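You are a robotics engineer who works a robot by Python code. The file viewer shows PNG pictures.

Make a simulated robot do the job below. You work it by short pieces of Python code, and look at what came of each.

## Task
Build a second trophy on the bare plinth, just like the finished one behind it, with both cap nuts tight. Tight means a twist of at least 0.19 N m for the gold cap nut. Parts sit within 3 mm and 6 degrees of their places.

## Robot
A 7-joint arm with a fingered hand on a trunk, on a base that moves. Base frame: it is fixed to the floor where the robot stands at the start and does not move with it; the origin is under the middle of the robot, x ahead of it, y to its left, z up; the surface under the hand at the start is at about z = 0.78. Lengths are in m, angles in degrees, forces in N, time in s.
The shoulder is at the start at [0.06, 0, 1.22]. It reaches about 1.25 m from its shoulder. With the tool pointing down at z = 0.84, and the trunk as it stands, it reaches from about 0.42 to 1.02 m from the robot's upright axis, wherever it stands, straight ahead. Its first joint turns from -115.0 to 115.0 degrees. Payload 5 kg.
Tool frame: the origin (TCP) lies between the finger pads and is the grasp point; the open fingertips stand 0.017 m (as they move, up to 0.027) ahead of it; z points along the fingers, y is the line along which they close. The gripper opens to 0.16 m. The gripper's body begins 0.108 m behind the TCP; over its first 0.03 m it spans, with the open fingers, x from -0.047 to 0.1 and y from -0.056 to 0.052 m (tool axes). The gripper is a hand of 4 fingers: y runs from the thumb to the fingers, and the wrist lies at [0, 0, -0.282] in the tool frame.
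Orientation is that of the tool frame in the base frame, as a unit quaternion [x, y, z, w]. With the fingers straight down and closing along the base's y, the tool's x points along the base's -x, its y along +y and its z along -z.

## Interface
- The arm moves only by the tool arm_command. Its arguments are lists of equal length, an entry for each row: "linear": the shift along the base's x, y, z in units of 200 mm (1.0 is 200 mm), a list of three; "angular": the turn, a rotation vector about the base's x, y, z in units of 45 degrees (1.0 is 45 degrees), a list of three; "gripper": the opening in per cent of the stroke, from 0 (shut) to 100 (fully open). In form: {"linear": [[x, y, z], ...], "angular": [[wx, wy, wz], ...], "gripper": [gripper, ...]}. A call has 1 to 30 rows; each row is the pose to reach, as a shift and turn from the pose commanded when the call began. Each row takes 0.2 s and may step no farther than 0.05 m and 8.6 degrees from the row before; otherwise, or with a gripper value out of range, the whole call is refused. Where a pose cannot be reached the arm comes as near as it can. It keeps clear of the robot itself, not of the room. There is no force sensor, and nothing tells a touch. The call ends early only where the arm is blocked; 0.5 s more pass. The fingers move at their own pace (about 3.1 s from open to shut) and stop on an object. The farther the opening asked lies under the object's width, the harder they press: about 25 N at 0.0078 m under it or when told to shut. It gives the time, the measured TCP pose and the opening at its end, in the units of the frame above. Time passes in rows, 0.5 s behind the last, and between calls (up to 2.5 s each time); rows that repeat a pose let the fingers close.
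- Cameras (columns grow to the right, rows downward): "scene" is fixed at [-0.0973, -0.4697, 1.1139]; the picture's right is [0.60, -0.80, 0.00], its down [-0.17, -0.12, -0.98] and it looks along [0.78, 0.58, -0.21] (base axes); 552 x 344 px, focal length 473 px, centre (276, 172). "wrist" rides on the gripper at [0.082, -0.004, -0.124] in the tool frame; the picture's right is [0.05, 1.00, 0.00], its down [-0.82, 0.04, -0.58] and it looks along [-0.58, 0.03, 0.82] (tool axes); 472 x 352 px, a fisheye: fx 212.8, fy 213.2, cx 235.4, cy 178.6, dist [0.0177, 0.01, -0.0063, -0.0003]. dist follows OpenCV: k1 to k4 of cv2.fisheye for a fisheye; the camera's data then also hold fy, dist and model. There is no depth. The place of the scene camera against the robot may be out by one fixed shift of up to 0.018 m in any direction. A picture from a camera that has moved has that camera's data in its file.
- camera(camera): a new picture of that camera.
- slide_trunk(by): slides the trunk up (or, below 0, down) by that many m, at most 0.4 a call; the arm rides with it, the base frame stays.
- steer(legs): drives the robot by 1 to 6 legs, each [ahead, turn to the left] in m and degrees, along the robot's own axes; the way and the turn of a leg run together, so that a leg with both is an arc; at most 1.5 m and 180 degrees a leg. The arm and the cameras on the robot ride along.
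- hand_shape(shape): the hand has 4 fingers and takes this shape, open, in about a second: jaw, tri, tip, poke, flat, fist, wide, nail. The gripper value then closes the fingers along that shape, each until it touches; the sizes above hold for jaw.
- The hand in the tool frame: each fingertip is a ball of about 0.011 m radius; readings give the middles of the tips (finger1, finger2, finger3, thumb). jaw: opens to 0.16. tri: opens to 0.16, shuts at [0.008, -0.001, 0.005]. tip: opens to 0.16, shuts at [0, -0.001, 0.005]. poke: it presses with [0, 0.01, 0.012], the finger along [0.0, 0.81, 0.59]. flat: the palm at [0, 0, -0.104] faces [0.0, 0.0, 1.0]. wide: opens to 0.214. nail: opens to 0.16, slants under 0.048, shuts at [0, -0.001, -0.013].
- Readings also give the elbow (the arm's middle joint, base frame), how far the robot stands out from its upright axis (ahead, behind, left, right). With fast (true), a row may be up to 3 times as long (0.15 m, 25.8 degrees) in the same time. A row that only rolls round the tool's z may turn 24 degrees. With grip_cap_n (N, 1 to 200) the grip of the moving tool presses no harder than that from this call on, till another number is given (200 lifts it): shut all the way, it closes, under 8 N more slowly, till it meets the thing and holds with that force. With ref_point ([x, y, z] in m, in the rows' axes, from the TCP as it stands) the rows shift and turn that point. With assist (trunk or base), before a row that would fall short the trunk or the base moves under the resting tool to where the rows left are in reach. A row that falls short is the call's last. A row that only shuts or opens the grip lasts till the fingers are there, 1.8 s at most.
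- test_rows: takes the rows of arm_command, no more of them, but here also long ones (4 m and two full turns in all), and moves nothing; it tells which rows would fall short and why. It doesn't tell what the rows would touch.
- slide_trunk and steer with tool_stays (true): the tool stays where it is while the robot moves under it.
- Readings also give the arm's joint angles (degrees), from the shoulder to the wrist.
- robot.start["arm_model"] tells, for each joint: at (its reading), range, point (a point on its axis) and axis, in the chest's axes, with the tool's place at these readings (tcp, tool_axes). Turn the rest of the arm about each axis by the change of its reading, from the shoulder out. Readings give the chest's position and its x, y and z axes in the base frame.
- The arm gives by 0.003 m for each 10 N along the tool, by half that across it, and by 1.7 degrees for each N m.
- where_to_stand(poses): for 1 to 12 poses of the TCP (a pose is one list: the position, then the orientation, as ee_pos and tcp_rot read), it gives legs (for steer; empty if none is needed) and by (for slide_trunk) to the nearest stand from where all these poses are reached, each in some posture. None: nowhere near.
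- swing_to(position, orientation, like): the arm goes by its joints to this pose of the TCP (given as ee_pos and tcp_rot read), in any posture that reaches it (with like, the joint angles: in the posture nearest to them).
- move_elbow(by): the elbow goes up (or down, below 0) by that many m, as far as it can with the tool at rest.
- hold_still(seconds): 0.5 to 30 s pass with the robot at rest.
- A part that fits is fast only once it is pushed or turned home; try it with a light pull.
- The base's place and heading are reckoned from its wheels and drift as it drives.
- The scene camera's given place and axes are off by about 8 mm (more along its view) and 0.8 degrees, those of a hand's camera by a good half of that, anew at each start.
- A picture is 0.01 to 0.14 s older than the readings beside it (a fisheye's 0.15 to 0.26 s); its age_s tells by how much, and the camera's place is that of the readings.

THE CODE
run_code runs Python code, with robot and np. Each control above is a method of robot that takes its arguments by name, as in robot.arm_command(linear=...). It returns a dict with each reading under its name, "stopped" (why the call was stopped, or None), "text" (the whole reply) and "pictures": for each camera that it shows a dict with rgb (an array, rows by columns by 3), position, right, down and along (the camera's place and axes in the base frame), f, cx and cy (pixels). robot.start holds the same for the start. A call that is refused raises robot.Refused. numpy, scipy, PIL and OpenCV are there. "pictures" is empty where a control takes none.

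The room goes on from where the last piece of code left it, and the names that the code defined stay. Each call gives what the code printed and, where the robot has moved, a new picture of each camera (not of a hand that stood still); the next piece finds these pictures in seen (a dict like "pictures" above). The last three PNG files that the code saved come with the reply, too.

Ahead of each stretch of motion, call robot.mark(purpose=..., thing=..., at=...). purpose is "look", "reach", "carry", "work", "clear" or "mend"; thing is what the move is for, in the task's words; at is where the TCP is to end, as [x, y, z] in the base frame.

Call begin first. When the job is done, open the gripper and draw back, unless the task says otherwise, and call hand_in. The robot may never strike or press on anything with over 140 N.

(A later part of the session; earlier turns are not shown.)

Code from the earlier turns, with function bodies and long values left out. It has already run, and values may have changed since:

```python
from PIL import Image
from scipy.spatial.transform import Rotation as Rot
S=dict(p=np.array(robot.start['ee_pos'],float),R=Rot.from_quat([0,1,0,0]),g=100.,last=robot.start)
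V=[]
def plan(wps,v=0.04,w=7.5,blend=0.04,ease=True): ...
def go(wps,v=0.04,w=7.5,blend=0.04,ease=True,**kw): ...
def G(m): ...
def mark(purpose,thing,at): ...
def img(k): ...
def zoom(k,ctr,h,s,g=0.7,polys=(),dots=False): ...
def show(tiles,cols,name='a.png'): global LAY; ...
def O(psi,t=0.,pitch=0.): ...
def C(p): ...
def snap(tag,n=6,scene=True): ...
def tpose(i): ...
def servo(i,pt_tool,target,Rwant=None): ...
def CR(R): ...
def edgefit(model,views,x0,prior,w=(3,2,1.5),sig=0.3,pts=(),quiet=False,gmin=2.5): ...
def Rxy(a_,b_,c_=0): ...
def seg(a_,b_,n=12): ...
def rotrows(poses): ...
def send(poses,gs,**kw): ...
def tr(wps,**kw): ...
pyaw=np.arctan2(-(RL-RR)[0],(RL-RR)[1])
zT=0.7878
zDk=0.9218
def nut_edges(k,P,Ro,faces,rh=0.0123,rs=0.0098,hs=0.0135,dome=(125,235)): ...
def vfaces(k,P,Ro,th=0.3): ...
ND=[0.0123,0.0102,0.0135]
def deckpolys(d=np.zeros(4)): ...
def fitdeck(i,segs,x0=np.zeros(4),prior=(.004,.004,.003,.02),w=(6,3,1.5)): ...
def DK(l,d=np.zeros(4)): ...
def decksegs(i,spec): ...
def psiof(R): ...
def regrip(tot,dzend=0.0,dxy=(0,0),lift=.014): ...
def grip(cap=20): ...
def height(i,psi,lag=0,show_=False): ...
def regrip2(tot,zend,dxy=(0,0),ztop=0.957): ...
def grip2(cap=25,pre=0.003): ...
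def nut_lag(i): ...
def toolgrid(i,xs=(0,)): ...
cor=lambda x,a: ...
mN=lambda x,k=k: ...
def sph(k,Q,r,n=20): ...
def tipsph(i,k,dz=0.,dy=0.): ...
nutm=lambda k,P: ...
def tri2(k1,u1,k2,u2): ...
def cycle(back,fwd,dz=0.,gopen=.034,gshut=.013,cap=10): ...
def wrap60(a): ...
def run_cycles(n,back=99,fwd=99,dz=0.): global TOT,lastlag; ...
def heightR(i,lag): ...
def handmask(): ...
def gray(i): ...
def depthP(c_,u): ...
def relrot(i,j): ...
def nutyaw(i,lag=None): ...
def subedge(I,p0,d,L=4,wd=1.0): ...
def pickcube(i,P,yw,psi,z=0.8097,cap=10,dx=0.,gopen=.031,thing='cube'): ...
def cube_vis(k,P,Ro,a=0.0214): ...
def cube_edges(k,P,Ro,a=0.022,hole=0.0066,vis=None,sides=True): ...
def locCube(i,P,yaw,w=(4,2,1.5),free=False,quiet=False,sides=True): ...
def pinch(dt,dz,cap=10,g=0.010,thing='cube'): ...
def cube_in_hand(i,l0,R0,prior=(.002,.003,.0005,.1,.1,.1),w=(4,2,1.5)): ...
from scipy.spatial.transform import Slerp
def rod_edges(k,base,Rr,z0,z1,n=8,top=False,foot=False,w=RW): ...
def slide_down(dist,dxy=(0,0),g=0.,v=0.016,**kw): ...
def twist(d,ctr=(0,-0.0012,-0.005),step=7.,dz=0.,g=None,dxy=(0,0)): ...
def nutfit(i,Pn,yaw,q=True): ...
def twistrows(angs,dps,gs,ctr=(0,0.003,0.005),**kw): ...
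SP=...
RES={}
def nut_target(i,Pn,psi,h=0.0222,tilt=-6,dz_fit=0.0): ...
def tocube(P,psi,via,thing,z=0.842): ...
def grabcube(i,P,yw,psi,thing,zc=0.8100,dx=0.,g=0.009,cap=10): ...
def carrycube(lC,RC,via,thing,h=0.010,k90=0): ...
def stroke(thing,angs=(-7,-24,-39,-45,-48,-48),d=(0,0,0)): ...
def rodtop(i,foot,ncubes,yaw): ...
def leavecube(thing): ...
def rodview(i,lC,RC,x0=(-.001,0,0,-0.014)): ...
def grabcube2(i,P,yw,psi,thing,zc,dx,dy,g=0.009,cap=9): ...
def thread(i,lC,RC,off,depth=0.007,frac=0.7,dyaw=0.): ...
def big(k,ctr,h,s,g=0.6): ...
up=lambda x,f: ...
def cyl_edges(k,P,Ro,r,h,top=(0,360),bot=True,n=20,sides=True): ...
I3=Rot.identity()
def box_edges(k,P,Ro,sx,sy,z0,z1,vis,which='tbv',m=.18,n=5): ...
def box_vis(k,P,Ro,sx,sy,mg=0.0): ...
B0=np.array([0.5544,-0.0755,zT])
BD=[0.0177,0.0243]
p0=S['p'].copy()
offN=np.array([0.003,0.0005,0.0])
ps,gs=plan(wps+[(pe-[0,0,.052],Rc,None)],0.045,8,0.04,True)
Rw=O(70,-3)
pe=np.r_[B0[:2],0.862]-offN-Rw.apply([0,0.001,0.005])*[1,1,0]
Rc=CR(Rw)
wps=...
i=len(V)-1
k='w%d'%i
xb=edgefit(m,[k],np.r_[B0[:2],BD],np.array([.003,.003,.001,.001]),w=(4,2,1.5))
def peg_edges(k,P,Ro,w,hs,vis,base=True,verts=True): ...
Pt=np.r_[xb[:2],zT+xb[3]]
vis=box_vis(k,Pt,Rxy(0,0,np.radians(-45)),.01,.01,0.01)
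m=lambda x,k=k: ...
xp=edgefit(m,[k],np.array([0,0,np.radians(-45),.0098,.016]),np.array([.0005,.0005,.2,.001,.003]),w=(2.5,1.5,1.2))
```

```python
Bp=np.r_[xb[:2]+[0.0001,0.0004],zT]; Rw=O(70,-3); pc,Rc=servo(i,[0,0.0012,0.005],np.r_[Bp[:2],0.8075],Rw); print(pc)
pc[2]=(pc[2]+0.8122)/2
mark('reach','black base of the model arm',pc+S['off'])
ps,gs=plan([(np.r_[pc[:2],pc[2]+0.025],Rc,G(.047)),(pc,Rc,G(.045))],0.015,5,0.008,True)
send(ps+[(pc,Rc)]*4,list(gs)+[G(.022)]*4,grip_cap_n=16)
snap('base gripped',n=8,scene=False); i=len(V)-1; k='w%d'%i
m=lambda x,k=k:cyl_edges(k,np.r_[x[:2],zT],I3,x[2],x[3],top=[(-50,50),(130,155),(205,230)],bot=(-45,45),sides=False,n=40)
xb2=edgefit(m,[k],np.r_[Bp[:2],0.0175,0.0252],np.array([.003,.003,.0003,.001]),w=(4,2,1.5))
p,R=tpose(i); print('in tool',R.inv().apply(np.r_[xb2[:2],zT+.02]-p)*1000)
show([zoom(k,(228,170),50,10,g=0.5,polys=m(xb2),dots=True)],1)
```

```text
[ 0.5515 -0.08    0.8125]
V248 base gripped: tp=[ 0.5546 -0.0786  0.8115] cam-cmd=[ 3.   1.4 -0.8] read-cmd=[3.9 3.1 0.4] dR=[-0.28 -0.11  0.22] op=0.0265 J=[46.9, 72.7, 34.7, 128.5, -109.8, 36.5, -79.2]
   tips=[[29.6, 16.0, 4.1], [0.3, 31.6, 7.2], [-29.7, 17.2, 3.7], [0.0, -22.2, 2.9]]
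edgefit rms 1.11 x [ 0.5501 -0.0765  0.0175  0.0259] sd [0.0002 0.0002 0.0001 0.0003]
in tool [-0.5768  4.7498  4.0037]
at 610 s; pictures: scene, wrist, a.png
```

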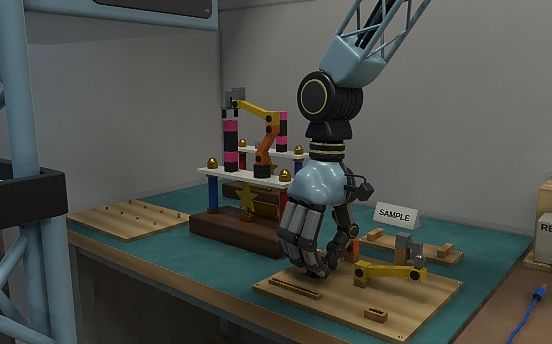

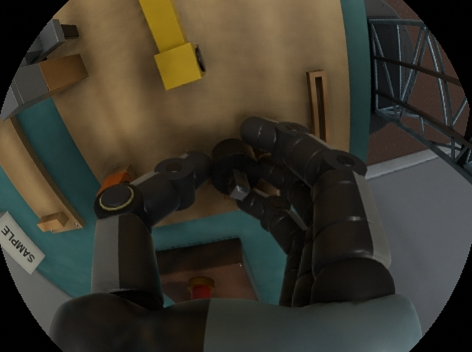

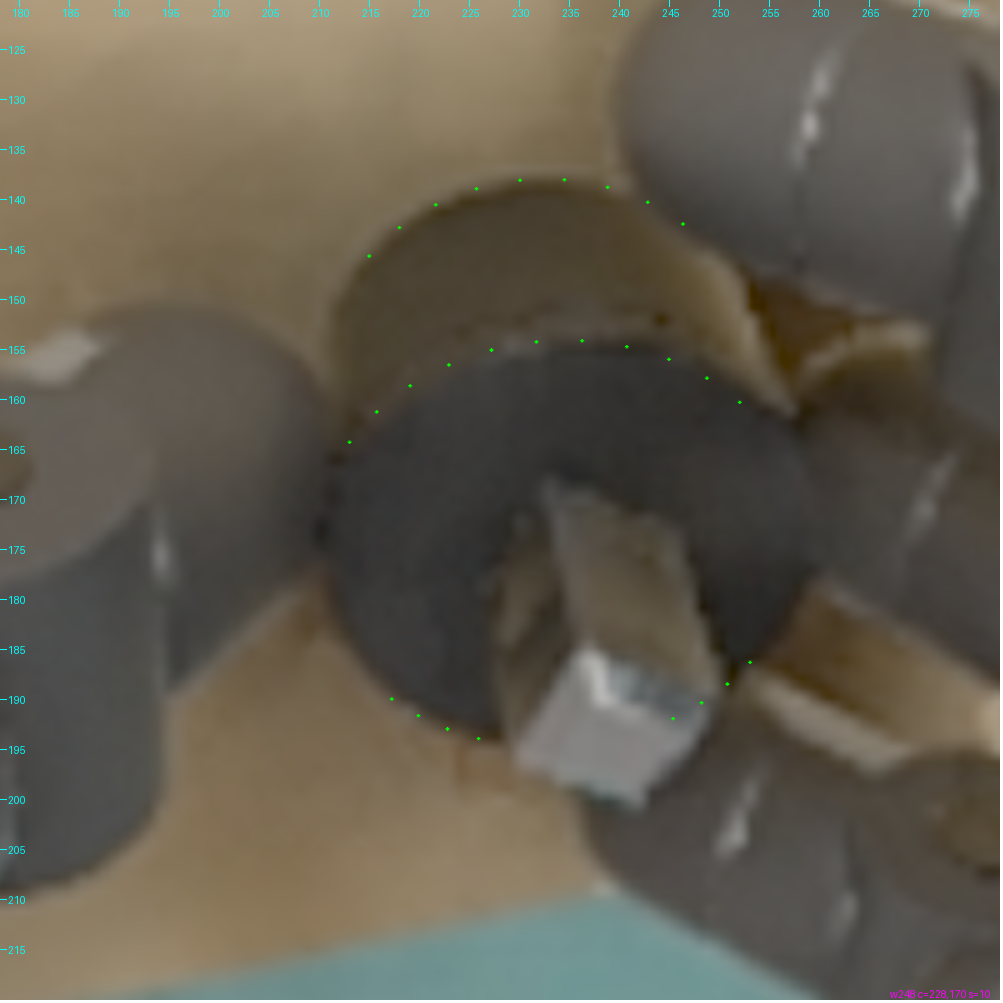

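```python
lB0=R.inv().apply(np.r_[xb2[:2],zT]-p); RB0=R.inv()*Rxy(0,0,np.radians(-45.5))
def base_in_hand(i,l0,R0,prior=(.002,.003,.0004,.05,.05,.12),w=(4,2,1.5),topsp=[(-50,35),(125,155),(205,230)],bot=(-50,25)):
    k='w%d'%i; p,R=tpose(i)
    def pose(x): return l0+x[:3],Rot.from_rotvec(x[3:6])*R0
    def wp(x): l,Rl=pose(x); return p+R.apply(l),R*Rl
    P,Ro=wp(np.zeros(6)); vis=box_vis(k,P,Ro,.01,.01,0.012)
    def m(x,k=k):
        P,Ro=wp(x); return cyl_edges(k,P,Ro,.0175,.0256,top=topsp,bot=bot,sides=False,n=40)+peg_edges(k,P+Ro.apply([0,0,.0256]),Ro,.0100,.0175,vis)
    x=edgefit(m,[k],np.zeros(6),np.array(prior),w=w); l,Rl=pose(x)
    print('base in tool',(l*1000).round(1),'turn',np.degrees(x[3:]).round(1),'world axes',(R*Rl).as_euler('xyz',degrees=True).round(1)); return l,Rl,m(x)
mark('carry','black base of the model arm',[0.934,0.37,0.975])
P_=S['p'].copy(); send([(P_+[0,0,z],S['R']) for z in (.003,.012,.028,.042,.048)],[S['g']]*5)
snap('base lifted',n=8,scene=False); i=len(V)-1
lB,RB,E=base_in_hand(i,lB0,RB0)
show([zoom('w%d'%i,(232,170),45,11,g=0.5,polys=E,dots=True)],1)
```

```text
V249 base lifted: tp=[ 0.5564 -0.0773  0.8592] cam-cmd=[ 4.8  2.7 -1.2] read-cmd=[ 2.5  2.8 -0.6] dR=[-0.2  -0.26  0.24] op=0.025 J=[47.7, 66.7, 36.9, 131.9, -104.1, 35.6, -82.0]
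   tips=[[30.1, 17.9, 5.0], [0.6, 30.2, 7.3], [-30.1, 18.3, 4.7], [-0.3, -25.2, 4.1]]
edgefit rms 1.15 x [ 0.0007 -0.0014 -0.0002  0.0592  0.0224  0.018 ] sd [0.0002 0.0002 0.0003 0.0057 0.0058 0.0329]
base in tool [ 0.   2.3 23.7] turn [3.4 1.3 1. ] world axes [  0.5  -3.7 -46.4]
at 612 s; pictures: scene, wrist, a.png
```

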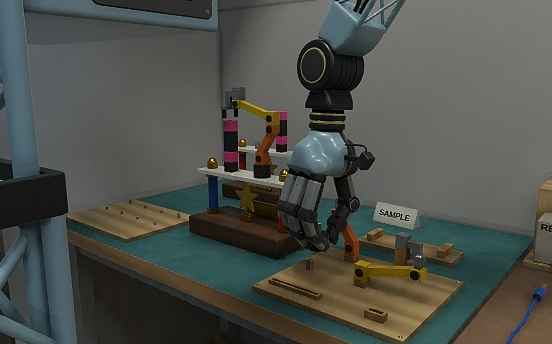

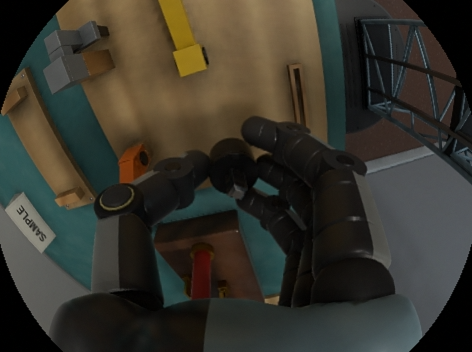

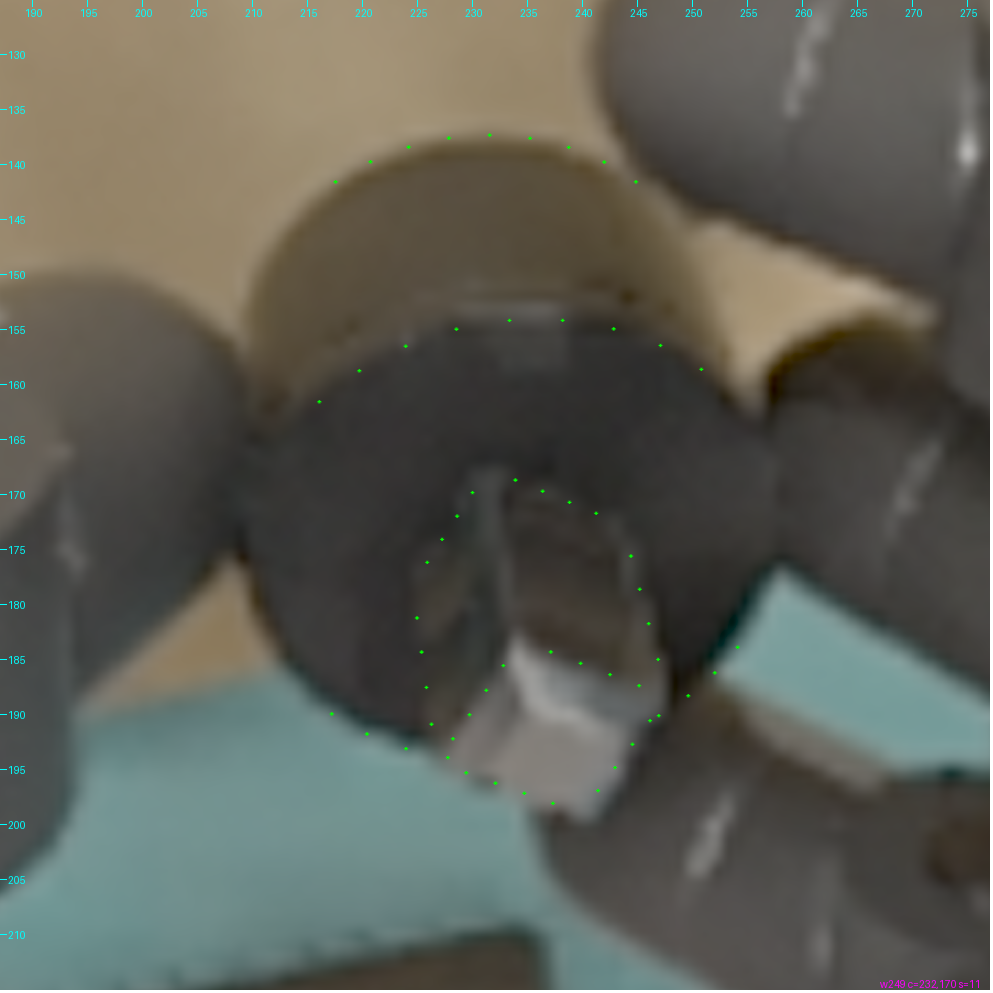

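```python
PEG=np.array([0.9335,0.3697,zDk]); yawD=-3.5
Ro=Rot.from_euler('z',yawD,degrees=True); Rw=Ro*RB.inv(); S['off']=np.array([0.004,0.0015,-0.0005])
pe=PEG+[0,0,.020+.014]-Rw.apply(lB); pc=C(pe); Rc=CR(Rw); sl=Slerp([0,1],Rot.concatenate([S['R'],Rc]))
wps=[(np.array([0.575,-0.08,0.95]),S['R'],None),(np.array([0.70,-0.085,1.01]),sl([.2])[0],None),(np.array([0.81,0.03,1.06]),sl([.45])[0],None),(np.array([0.87,0.33,1.075]),sl([.95])[0],None),(pc+[-.012,.003,.05],Rc,None),(pc+[0,0,.005],Rc,None),(pc,Rc,None)]
print(psiof(Rw),pe,tr(wps)); go(wps,v=0.042,w=7); snap('base over peg',n=8); i=len(V)-1
lB,RB,E=base_in_hand(i,lB,RB,prior=(.002,.003,.0003,.03,.03,.06))
pg=peg_edges('w%d'%i,PEG,Ro,.01,.0175,box_vis('w%d'%i,PEG,Ro,.01,.01))
show([zoom('w%d'%i,(232,160),50,9,g=0.6,polys=E+pg,dots=True),zoom('w%d'%i,(200,110),110,4.09,g=0.8,polys=deckpolys(np.array([0,0,0,-.015])),dots=True)] if False else [zoom('w%d'%i,(232,155),50,9,g=0.6,polys=E+pg,dots=True)],1)
```

```text
113.2661966309322 [0.9382 0.3713 0.9791] every row is in reach (22 rows)
V250 base over peg: tp=[0.9379 0.371  0.9773] cam-cmd=[ 3.7  1.2 -2.3] read-cmd=[ 1.5  1.3 -1.8] dR=[ 0.14 -0.13  0.16] op=0.0245 J=[-3.4, 83.4, 59.3, 52.5, -60.9, 75.9, -154.5]
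   tips=[[29.6, 19.1, 5.6], [-0.1, 28.2, 7.3], [-30.1, 19.1, 4.7], [0.2, -25.9, 4.4]]
edgefit rms 1.09 x [-0.     -0.0005  0.0003 -0.0554  0.0103 -0.0453] sd [0.0002 0.0002 0.0003 0.0061 0.0049 0.0247]
base in tool [-0.   1.8 24.1] turn [-3.2  0.6 -2.6] world axes [-1.4  2.8 -0.9]
at 616 s; pictures: scene, wrist, a.png
```

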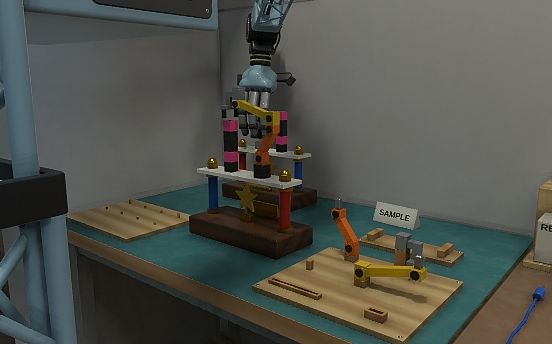

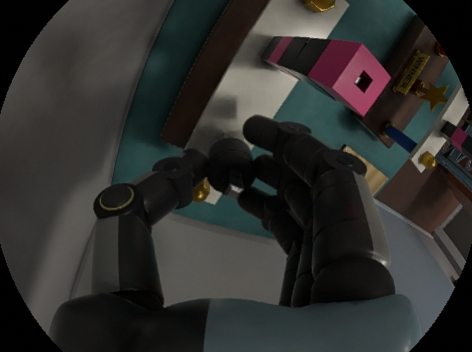

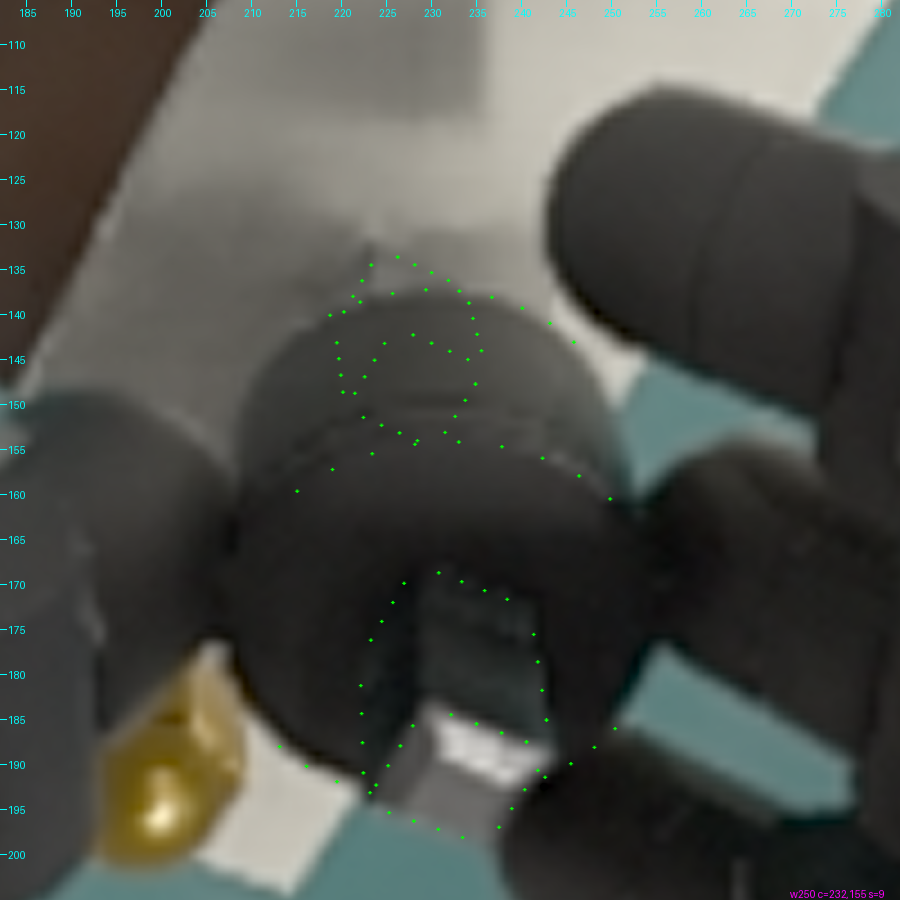

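```python
tiles=[]; PGs=[]
for j,spec,x0 in [(210,SP[210][2],RES[210][0]),(209,SP[209][2],RES[209][0]),(215,[('-x',-0.05,0.09),('+x',0.105,0.12),('+x',-0.05,0.04),('+y',0.004,0.026)],RES[215][0]),(218,[('-x',-0.05,0.09),('+x',0.105,0.12),('+x',-0.05,0.04),('+y',0.004,0.026)],np.array([-0.0005,0.0001,-0.0013,-0.0074]))]:
    k='w%d'%j; xd,Ed=fitdeck(j,decksegs(j,spec),x0=x0,prior=(.002,.002,.001,.005),w=(2,1.5))
    Ro_=Rot.from_euler('z',pyaw+xd[3]); vis=box_vis(k,DK([0,.0455,0],xd),Ro_,.01,.01,.01)
    m=lambda x,k=k:peg_edges(k,DK([x[0],x[1],0],xd),Ro_,x[2],x[3],vis)
    x=edgefit(m,[k],np.array([0,.0455,.0100,.017]),np.array([.002,.002,.0005,.001]),w=(2.5,1.5,1.2)); PGs.append(x)
    tiles.append(zoom(k,DK([0,.0455,.01],xd),20,10,g=0.9,polys=m(x),dots=True))
print(np.array(PGs)*1000)
i=250; k='w250'
xd,Ed=fitdeck(i,decksegs(i,[('+x',-0.09,0.045),('-x',-0.115,-0.075),('-x',-0.025,0.005),('+y',-0.02,0.0)]),x0=[0,0,0,-0.015],prior=(.003,.003,.0015,.005),w=(4,2,1.5))
show(tiles,4,'b.png'); show([zoom(k,(270,105),110,4.5,g=0.7,polys=Ed+peg_edges(k,DK([0,.0455,0],xd),Ro,.01,.0175,box_vis(k,PEG,Ro,.01,.01)),dots=True)],1)
```

```text
edgefit rms 0.30 x [ 0.0012 -0.0007 -0.0008  0.0122] sd [0.0001 0.0002 0.0002 0.0023]
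edgefit rms 0.60 x [0.0001 0.0456 0.0099 0.0183] sd [0.0001 0.0001 0.0001 0.0006]
edgefit rms 0.38 x [ 0.0012 -0.0018  0.0002  0.0141] sd [0.0001 0.0002 0.0003 0.0018]
edgefit rms 0.71 x [0.     0.0458 0.0098 0.0187] sd [0.0001 0.0001 0.0001 0.0007]
edgefit rms 0.29 x [ 0.0022 -0.0018 -0.0006  0.0156] sd [0.0001 0.0002 0.0002 0.001 ]
edgefit rms 0.81 x [-0.      0.0446  0.01    0.0182] sd [0.0002 0.0001 0.0001 0.0003]
edgefit rms 0.42 x [-0.0005  0.0001 -0.0013 -0.0078] sd [0.0001 0.0002 0.0002 0.0009]
edgefit rms 0.72 x [0.     0.045  0.0101 0.0183] sd [0.0001 0.0001 0.0001 0.0003]
[[ 0.1119 45.5707  9.9252 18.3204]
 [ 0.041  45.7562  9.822  18.7174]
 [-0.0356 44.5709  9.9775 18.1795]
 [ 0.0494 44.9608 10.0709 18.3194]]
edgefit rms 0.67 x [ 0.0002  0.0001 -0.0021 -0.0155] sd [0.0001 0.0005 0.0004 0.0013]
at 616 s; pictures: b.png, a.png
```

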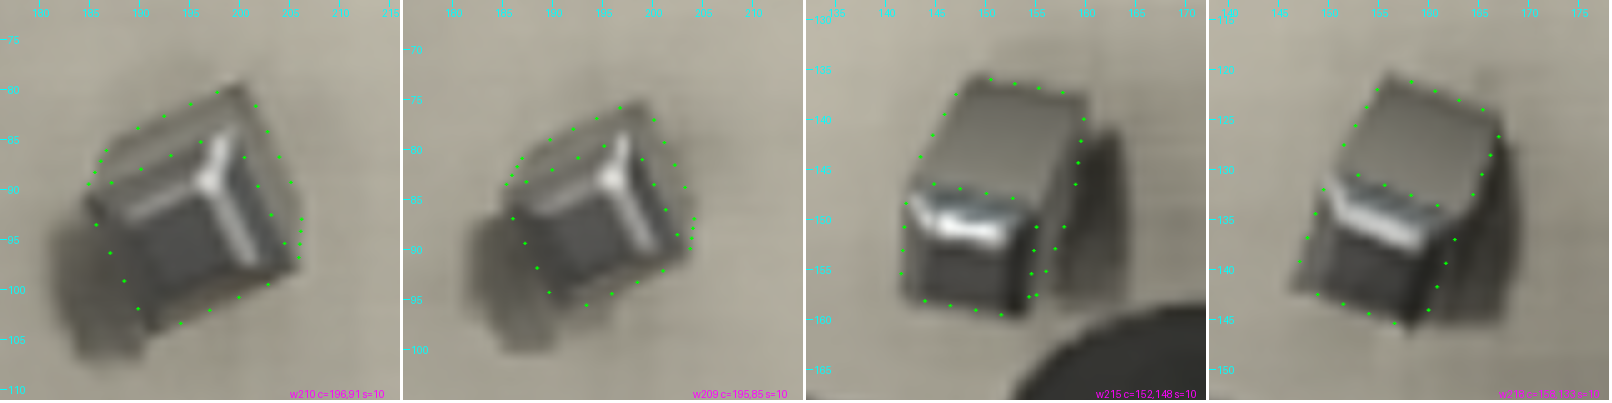

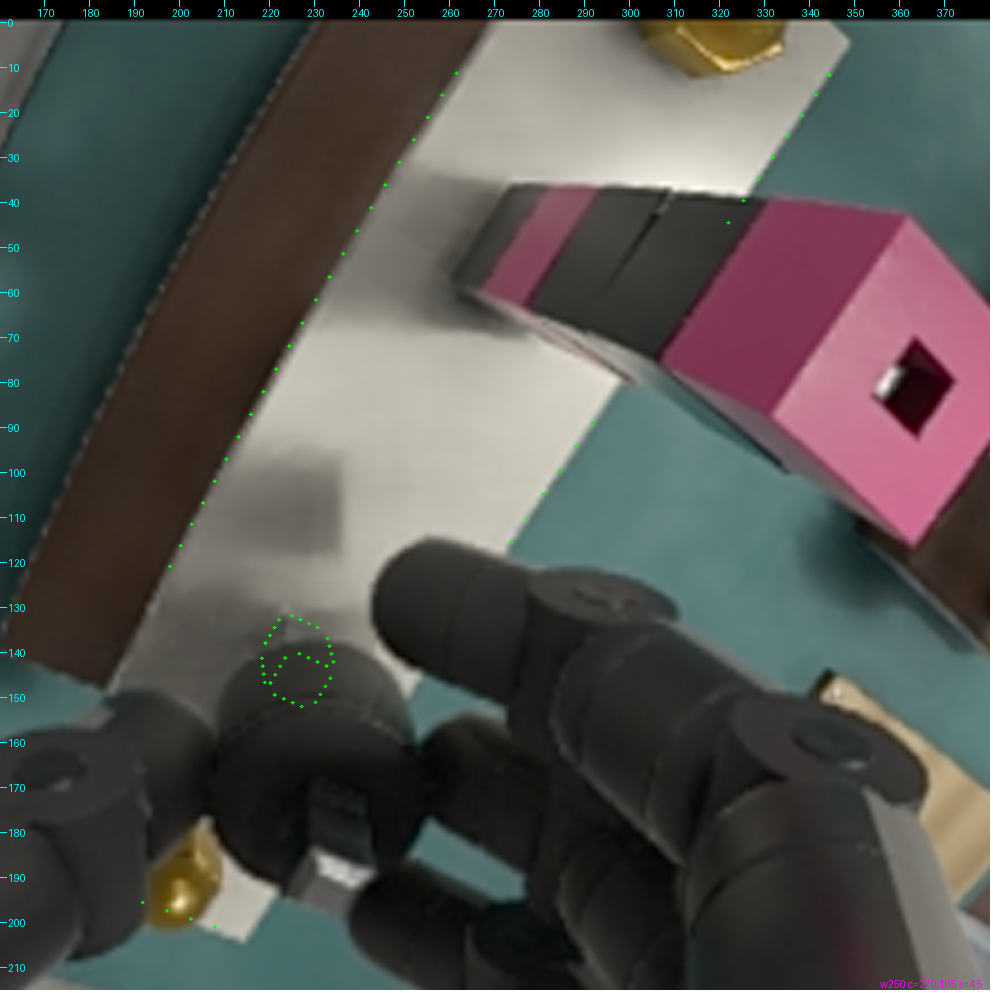

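```python
def align_move(i,lpt,Rl,target,yaw,zs,frac=1.0,yfrac=1.0,g=None):
    """bring tool point lpt over target (view i frame), part upright at yaw; zs: heights of the point over the target"""
    p,R=tpose(i); Rp=R*Rl; Rt=Rot.from_euler('z',yaw,degrees=True); rv=(Rt*Rp.inv()).as_rotvec()*[frac,frac,yfrac]; Rn=Rot.from_rotvec(rv)*S['R']
    off=p+R.apply(lpt)-target; print('offset mm',(off*1000).round(1),'turn',np.degrees(rv).round(1))
    A=S['p']+S['R'].apply(lpt)-off; P_=A-Rn.apply(lpt)
    send([(P_+[0,0,z],Rn) for z in zs],[S['g'] if g is None else g]*len(zs))
pegT=DK([0,0.0455,0.0205],xd)+[0,0.0003,0]
align_move(i,lB,RB,pegT,-3.55,[.009,.005,.003,.001,-.002,-.005,-.005],frac=0.9,yfrac=0.55)
snap('base on tip',n=8,scene=False); i=len(V)-1; k='w%d'%i
lB2,RB2,E=base_in_hand(i,lB,RB,prior=(.002,.003,.001,.06,.06,.06))
xd,Ed=fitdeck(i,decksegs(i,[('+x',-0.08,0.04),('-x',-0.015,0.005),('+y',-0.02,-0.005)]),x0=xd,prior=(.003,.002,.0015,.003),w=(4,2,1.5))
p,R=tpose(i); print('offset',((p+R.apply(lB2)-DK([0,0.0455,0.0],xd))*1000).round(1))
show([zoom(k,(232,155),60,8,g=0.6,polys=E+Ed,dots=True)],1)
```

```text
offset mm [-1.2  0.  13.4] turn [ 1.1 -2.5 -1.5]
V251 base on tip: tp=[0.9396 0.3703 0.96  ] cam-cmd=[ 5.2  1.1 -1.4] read-cmd=[ 3.   1.1 -0.6] dR=[ 0.17 -0.3   0.07] op=0.023 J=[-2.1, 83.2, 58.3, 56.2, -62.3, 70.9, -151.1]
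   tips=[[30.4, 18.8, 5.3], [-0.1, 28.2, 7.3], [-30.1, 19.1, 4.7], [0.4, -22.9, 4.3]]
edgefit rms 1.14 x [ 0.002   0.0029 -0.0027 -0.0317  0.0602 -0.0023] sd [0.0002 0.0002 0.0003 0.0061 0.0047 0.0234]
base in tool [ 2.   4.7 21.4] turn [-1.8  3.4 -0.1] world axes [-4.   0.4 -2.1]
edgefit rms 0.92 x [ 0.0003 -0.0005 -0.0011 -0.018 ] sd [0.0001 0.0006 0.0004 0.0016]
offset [-0.4 -2.  18.2]
at 618 s; pictures: scene, wrist, a.png
```

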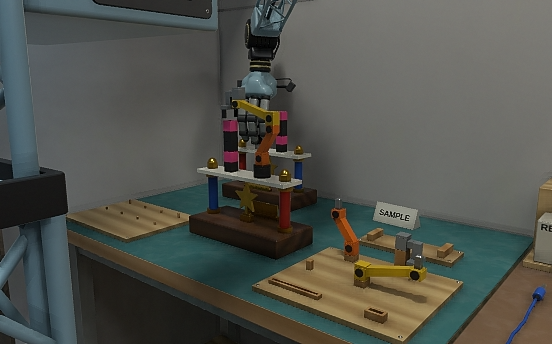

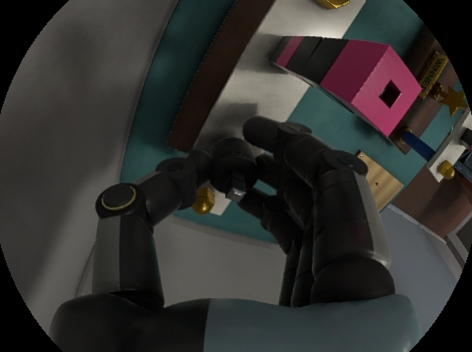

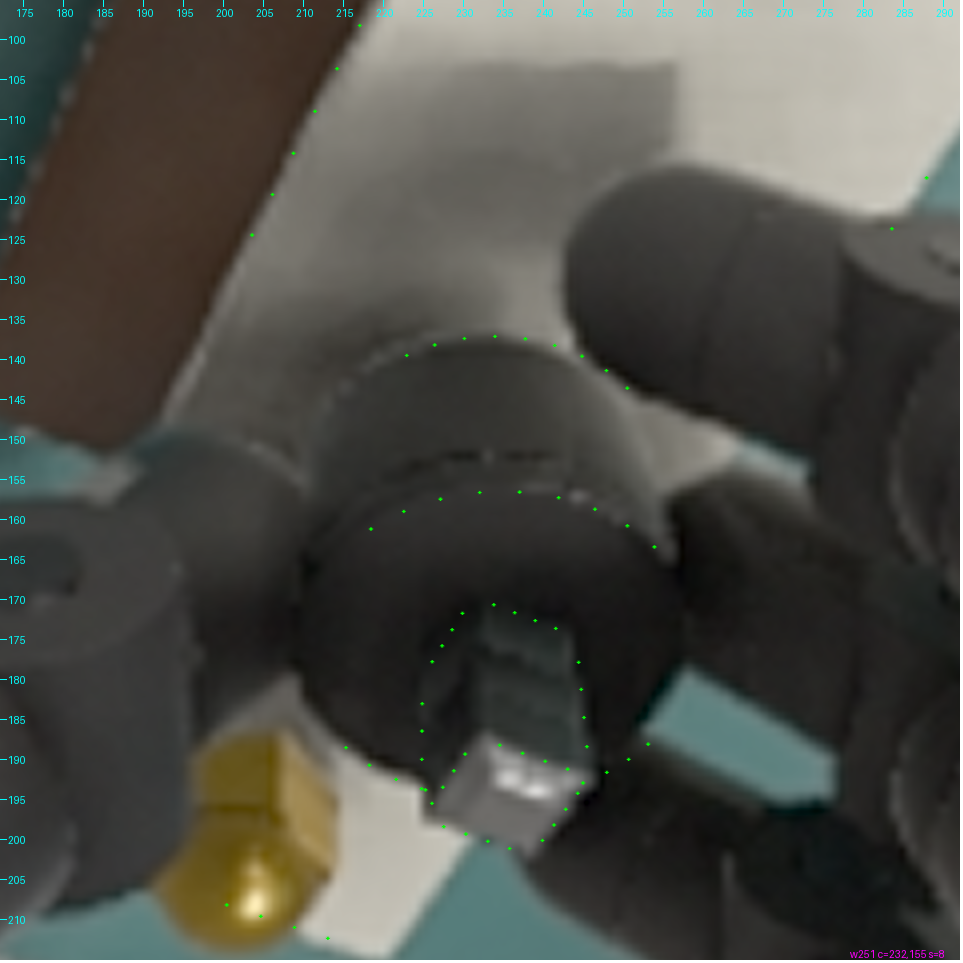

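```python
def deck_near_peg(i,x0,spec,tower=True,w=(3,2,1.5),prior=(.003,.003,.0015,.003)):
    k='w%d'%i; segs=decksegs(i,spec)
    if tower:
        a=.0108; segs=segs+[seg([-a*.8-.0003,-.045+a,z],[a*.8-.0003,-.045+a,z],6) for z in(0.0,)]+[seg([a*.8-.0003,-.045-a,0],[-a*.8-.0003,-.045-a,0],6)][:0]
    return fitdeck(i,segs,x0=x0,prior=prior,w=w)
tiles=[]
for j,spec in ((250,[('+x',-0.09,0.045),('-x',-0.115,-0.085),('-x',-0.02,0.005),('-x',0.116,0.123),('+y',-0.027,-0.018)]),(251,[('+x',-0.08,0.04),('-x',-0.015,0.0),('-x',0.113,0.123),('+y',-0.027,-0.017)])):
    x_,Ed=deck_near_peg(j,xd,spec,tower=False); k='w%d'%j
    Ro_=Rot.from_euler('z',pyaw+x_[3]); T=DK([-.0003,-.045,0],x_)
    ex=box_edges(k,T,Ro_,.0216,.0216,0,.108,box_vis(k,T,Ro_,.0216,.0216),'tbv')+nut_edges(k,DK([.00045,.1055,0],x_),Rxy(0,0,np.radians(26)),vfaces(k,DK([.00045,.1055,0],x_),Rxy(0,0,np.radians(26))),*ND)
    p,R=tpose(j); print(j,'offset',((p+R.apply(lB2 if j==251 else lB)-DK([0,0.0452,0.0],x_))*1000).round(1))
    tiles.append(zoom(k,(285,120),110,4.5,g=0.7,polys=Ed+ex,dots=True)); xdl=x_
show(tiles,2)
```

```text
edgefit rms 0.62 x [ 0.0003  0.0014 -0.0019 -0.0148] sd [0.0001 0.0004 0.0003 0.0009]
250 offset [-1.3 -0.7 33.7]
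edgefit rms 0.78 x [ 0.0004  0.0003 -0.0008 -0.0176] sd [0.0001 0.0005 0.0004 0.0012]
251 offset [-0.5 -2.6 17.9]
at 618 s; pictures: a.png
```

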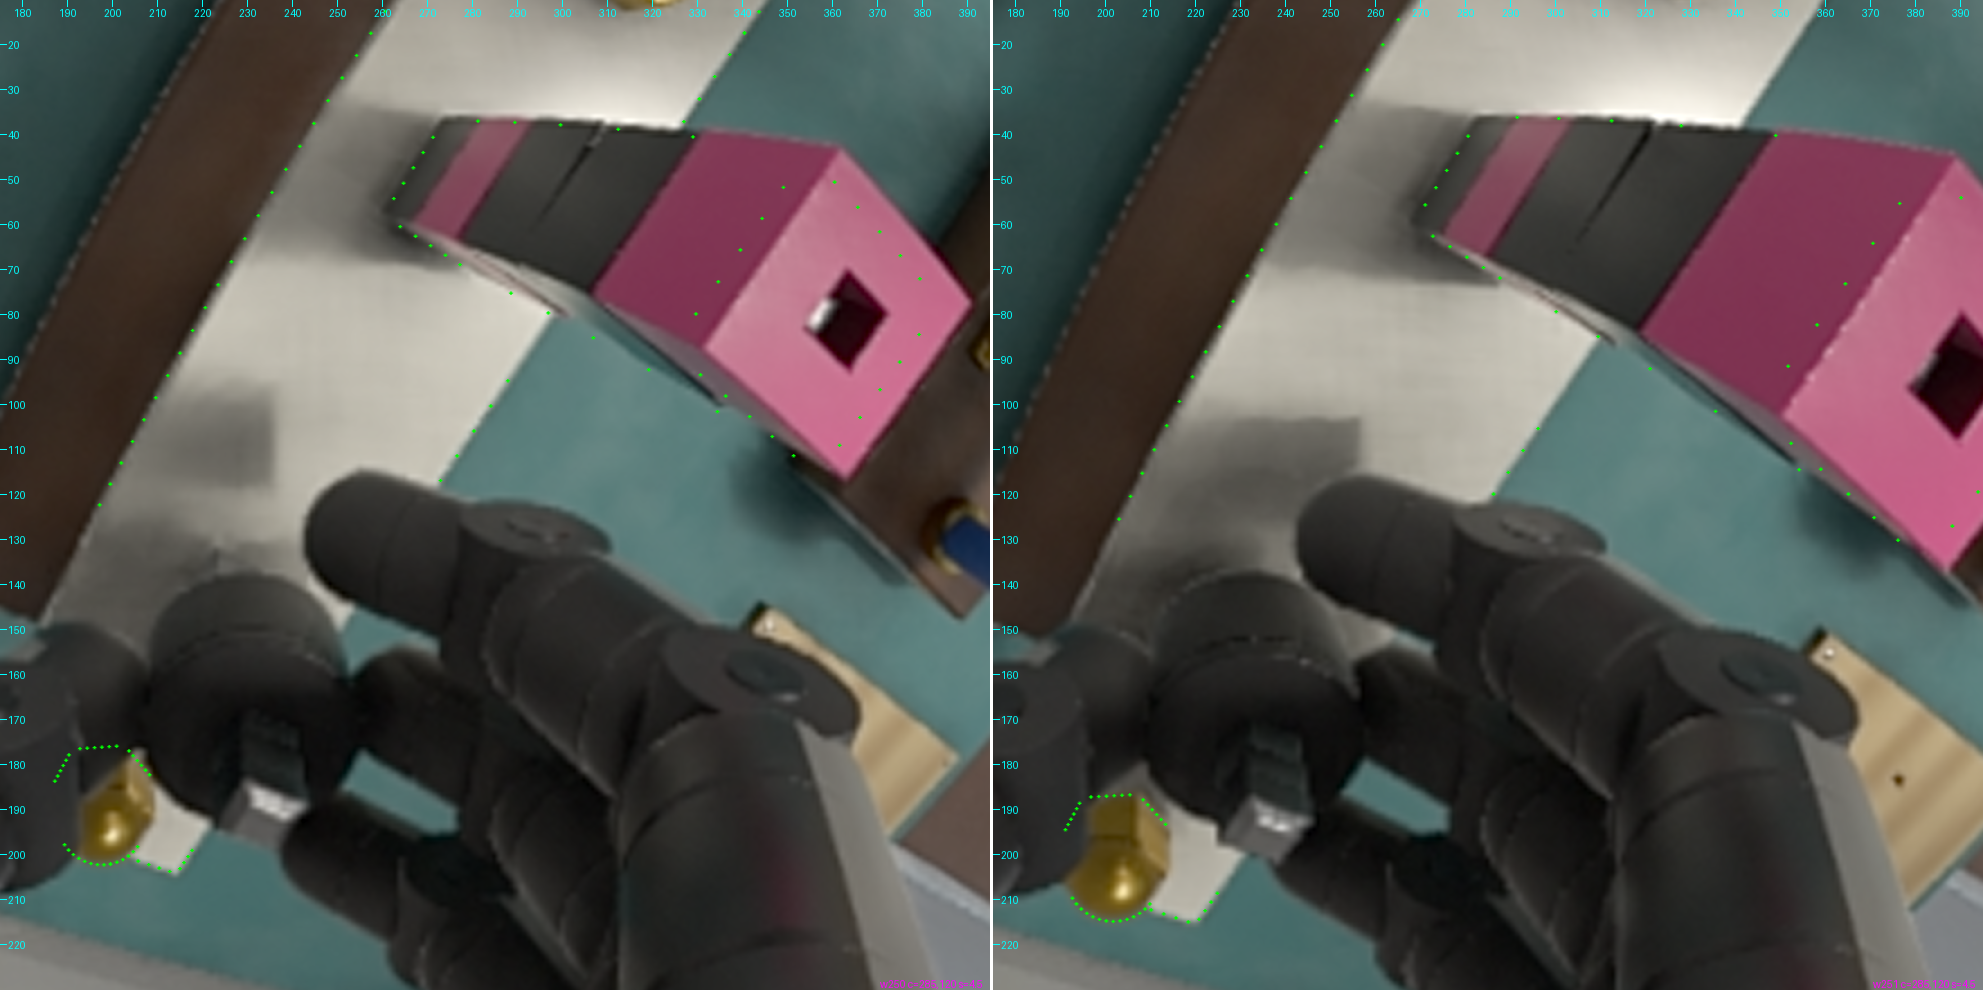

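```python
mark('work','black base: press onto the deck peg',[0.9375,0.369,0.944])
P_=S['p']+[-0.0016,-0.0013,0]
send([(P_+[0,0,-z],S['R']) for z in (.001,.004,.007,.008,.008)],[S['g']]*5)
snap('base going on',n=8,scene=False); i=len(V)-1; k='w%d'%i
lB3,RB3,E=base_in_hand(i,(lB2+lB)/2,RB2,prior=(.002,.003,.002,.06,.06,.06))
p,R=tpose(i); print('offset',((p+R.apply(lB3)-DK([0,0.0452,0.0],xdl))*1000).round(1))
show([zoom('w%d'%(i-1),(232,165),45,10,g=0.5),zoom(k,(232,165),45,10,g=0.5,polys=E,dots=True)],2)
```

```text
V252 base going on: tp=[0.9366 0.3706 0.9545] cam-cmd=[3.8 2.7 1.1] read-cmd=[3.7 2.1 0.9] dR=[ 0.22 -0.44  0.19] op=0.023 J=[-1.9, 83.4, 58.0, 56.6, -62.4, 70.2, -150.9]
   tips=[[30.2, 19.2, 6.3], [0.3, 27.6, 7.6], [-29.8, 19.1, 5.2], [-0.6, -23.9, 4.4]]
edgefit rms 0.98 x [ 0.0008 -0.0003 -0.0013  0.0008 -0.0117 -0.0016] sd [0.0002 0.0003 0.0004 0.0073 0.0048 0.0216]
base in tool [ 1.8  3.  21.5] turn [ 0.  -0.7 -0.1] world axes [-3.3  0.5 -1.9]
offset [-1.9 -1.5 12.2]
at 620 s; pictures: scene, wrist, a.png
```

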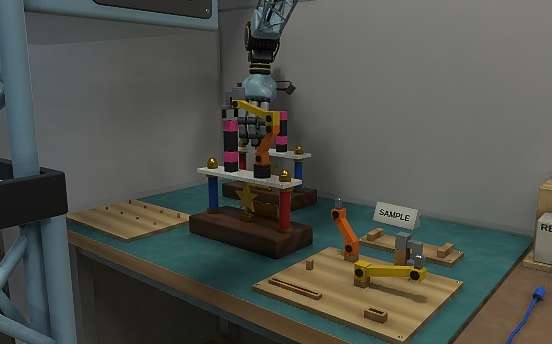

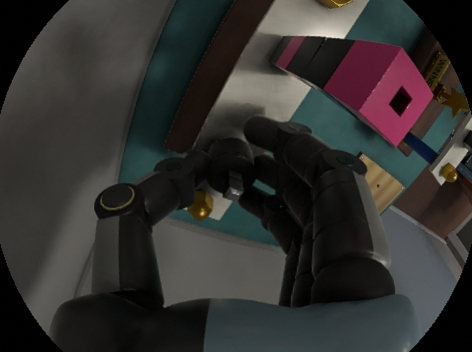

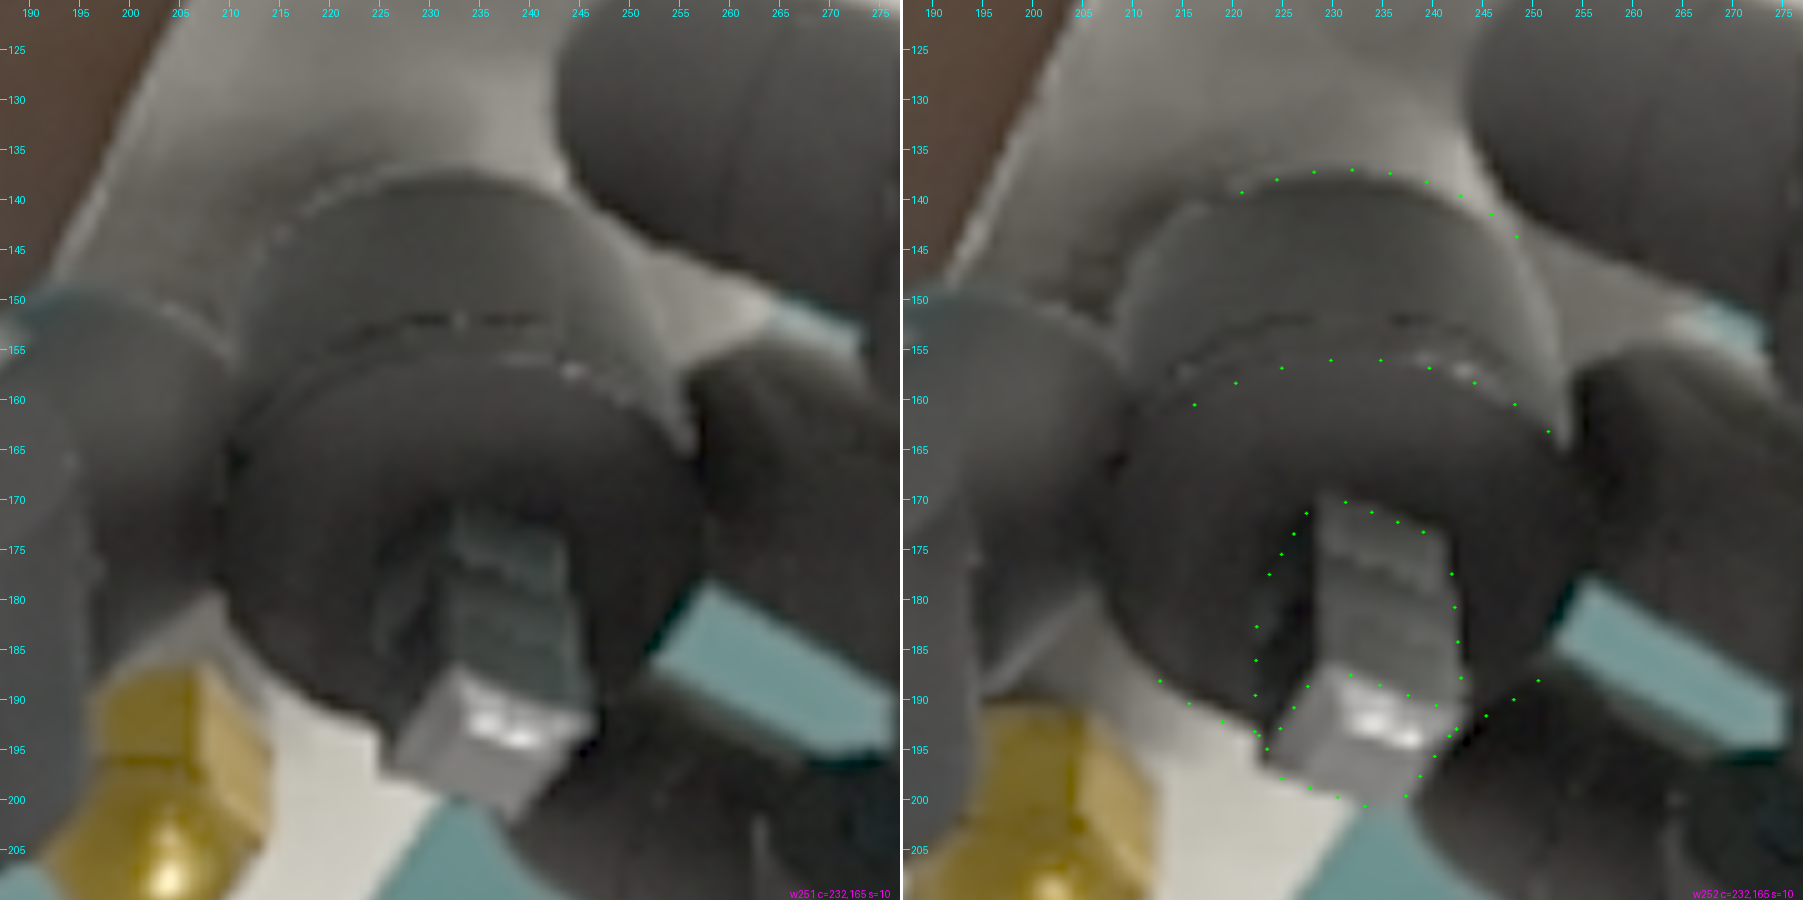

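```python
P_=S['p']+[0,-0.0011,0]
send([(P_+[0,0,-z],S['R']) for z in (.002,.006,.009,.011,.011)],[S['g']]*5)
snap('base nearly down',n=8,scene=False); i=len(V)-1; k='w%d'%i
lB4,RB4,E=base_in_hand(i,lB3,RB3,prior=(.002,.003,.002,.06,.06,.06))
p,R=tpose(i); print('offset',((p+R.apply(lB4)-DK([0,0.0452,0.0],xdl))*1000).round(1))
show([zoom('w%d'%(i-1),(232,165),45,10,g=0.5),zoom(k,(232,165),45,10,g=0.5,polys=E,dots=True)],2)
```

```text
V253 base nearly down: tp=[0.9384 0.3679 0.9431] cam-cmd=[5.5 1.1 0.7] read-cmd=[4.7 2.5 2.2] dR=[ 0.23 -0.57 -0.02] op=0.0234 J=[-2.1, 84.0, 57.5, 56.2, -62.6, 69.5, -150.9]
   tips=[[30.2, 19.2, 6.3], [0.3, 27.6, 7.6], [-29.8, 19.1, 5.2], [-0.4, -22.2, 2.2]]
edgefit rms 0.90 x [-0.0019 -0.0002 -0.0003  0.0246 -0.0185 -0.0133] sd [0.0002 0.0002 0.0003 0.0054 0.0046 0.0218]
base in tool [-0.1  2.8 21.1] turn [ 1.4 -1.1 -0.8] world axes [-1.7 -0.5 -1.4]
offset [-0.6 -2.4  1.1]
at 622 s; pictures: scene, wrist, a.png
```

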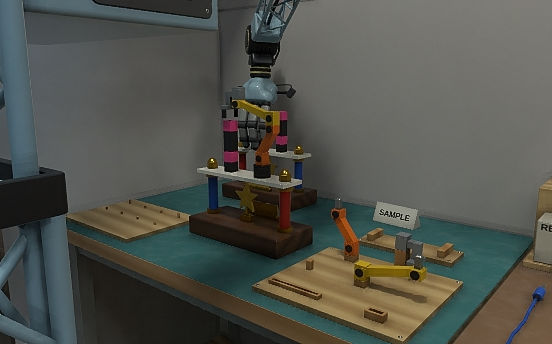

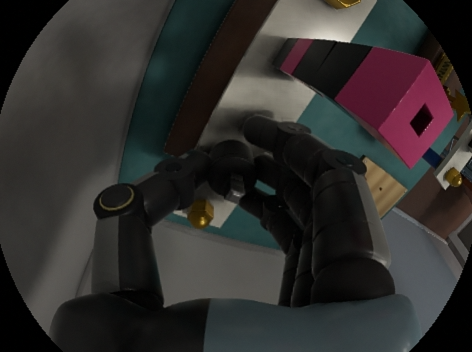

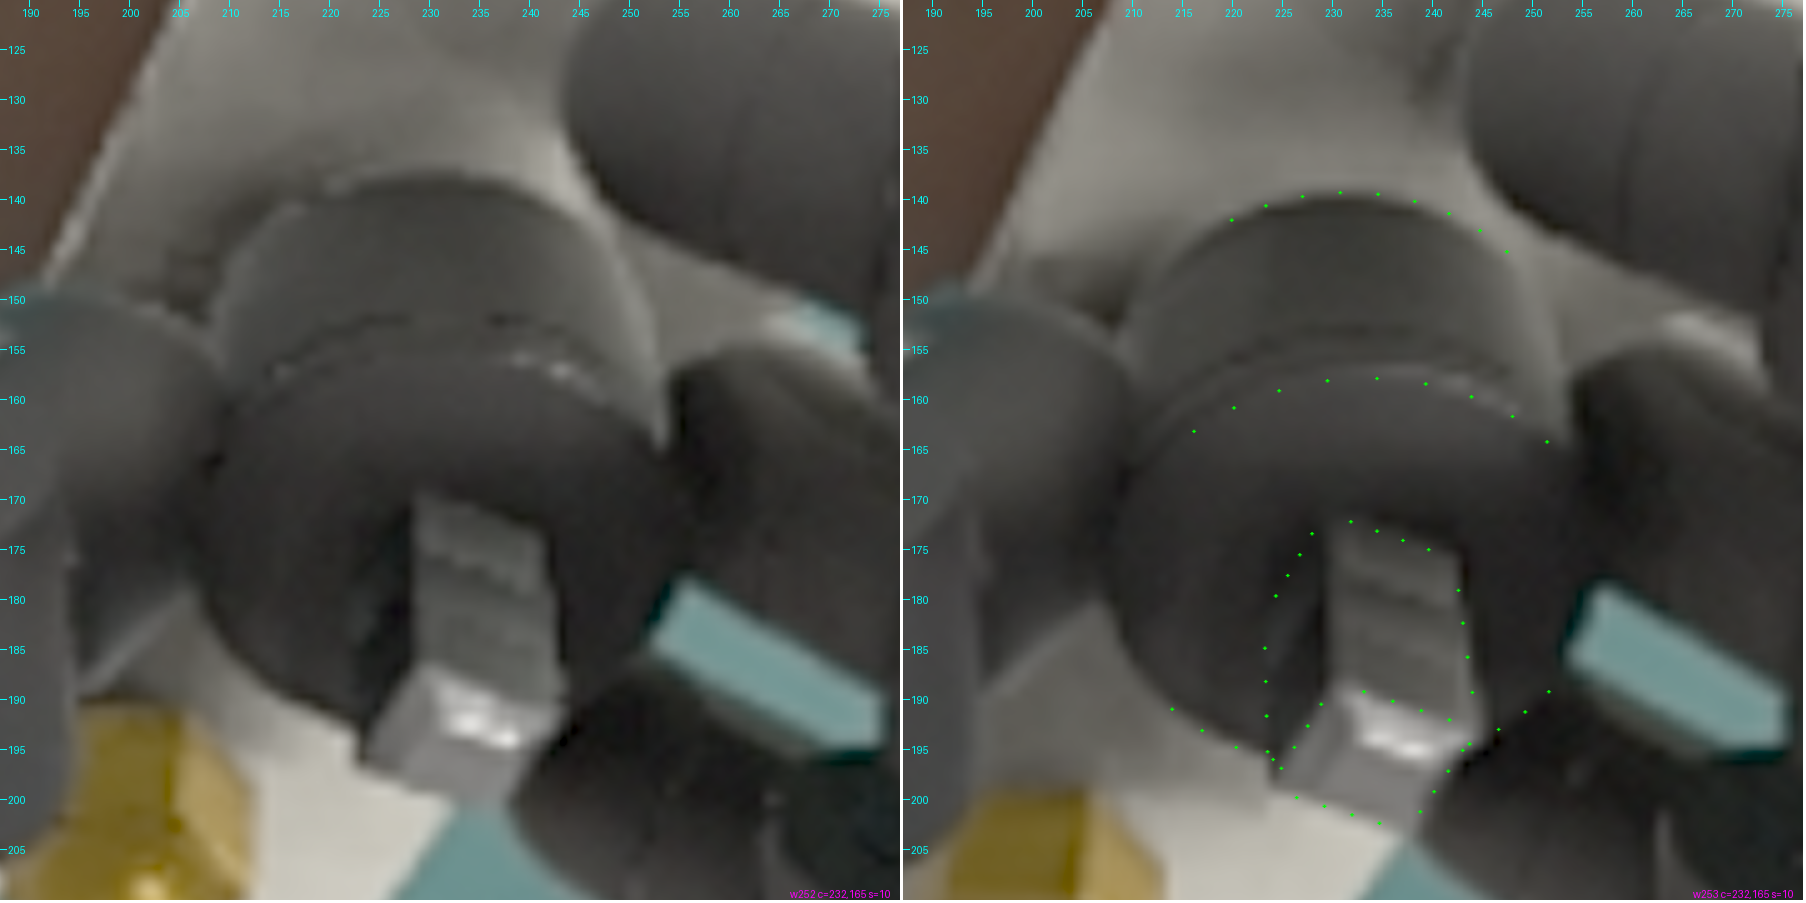

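```python
print(len(V), V[253].keys())
Image.fromarray(up(img('w253'),3)).save('a.png')
Image.fromarray(up(img('s253'),3)).save('b.png') if 's' in V[253] else None
```

```text
254 dict_keys(['tag', 'w', 'p', 'q', 'cp', 'cR', 'tips', 'op', 'j', 'base', 'g', 'tp', 'tR'])
at 622 s; pictures: a.png
```

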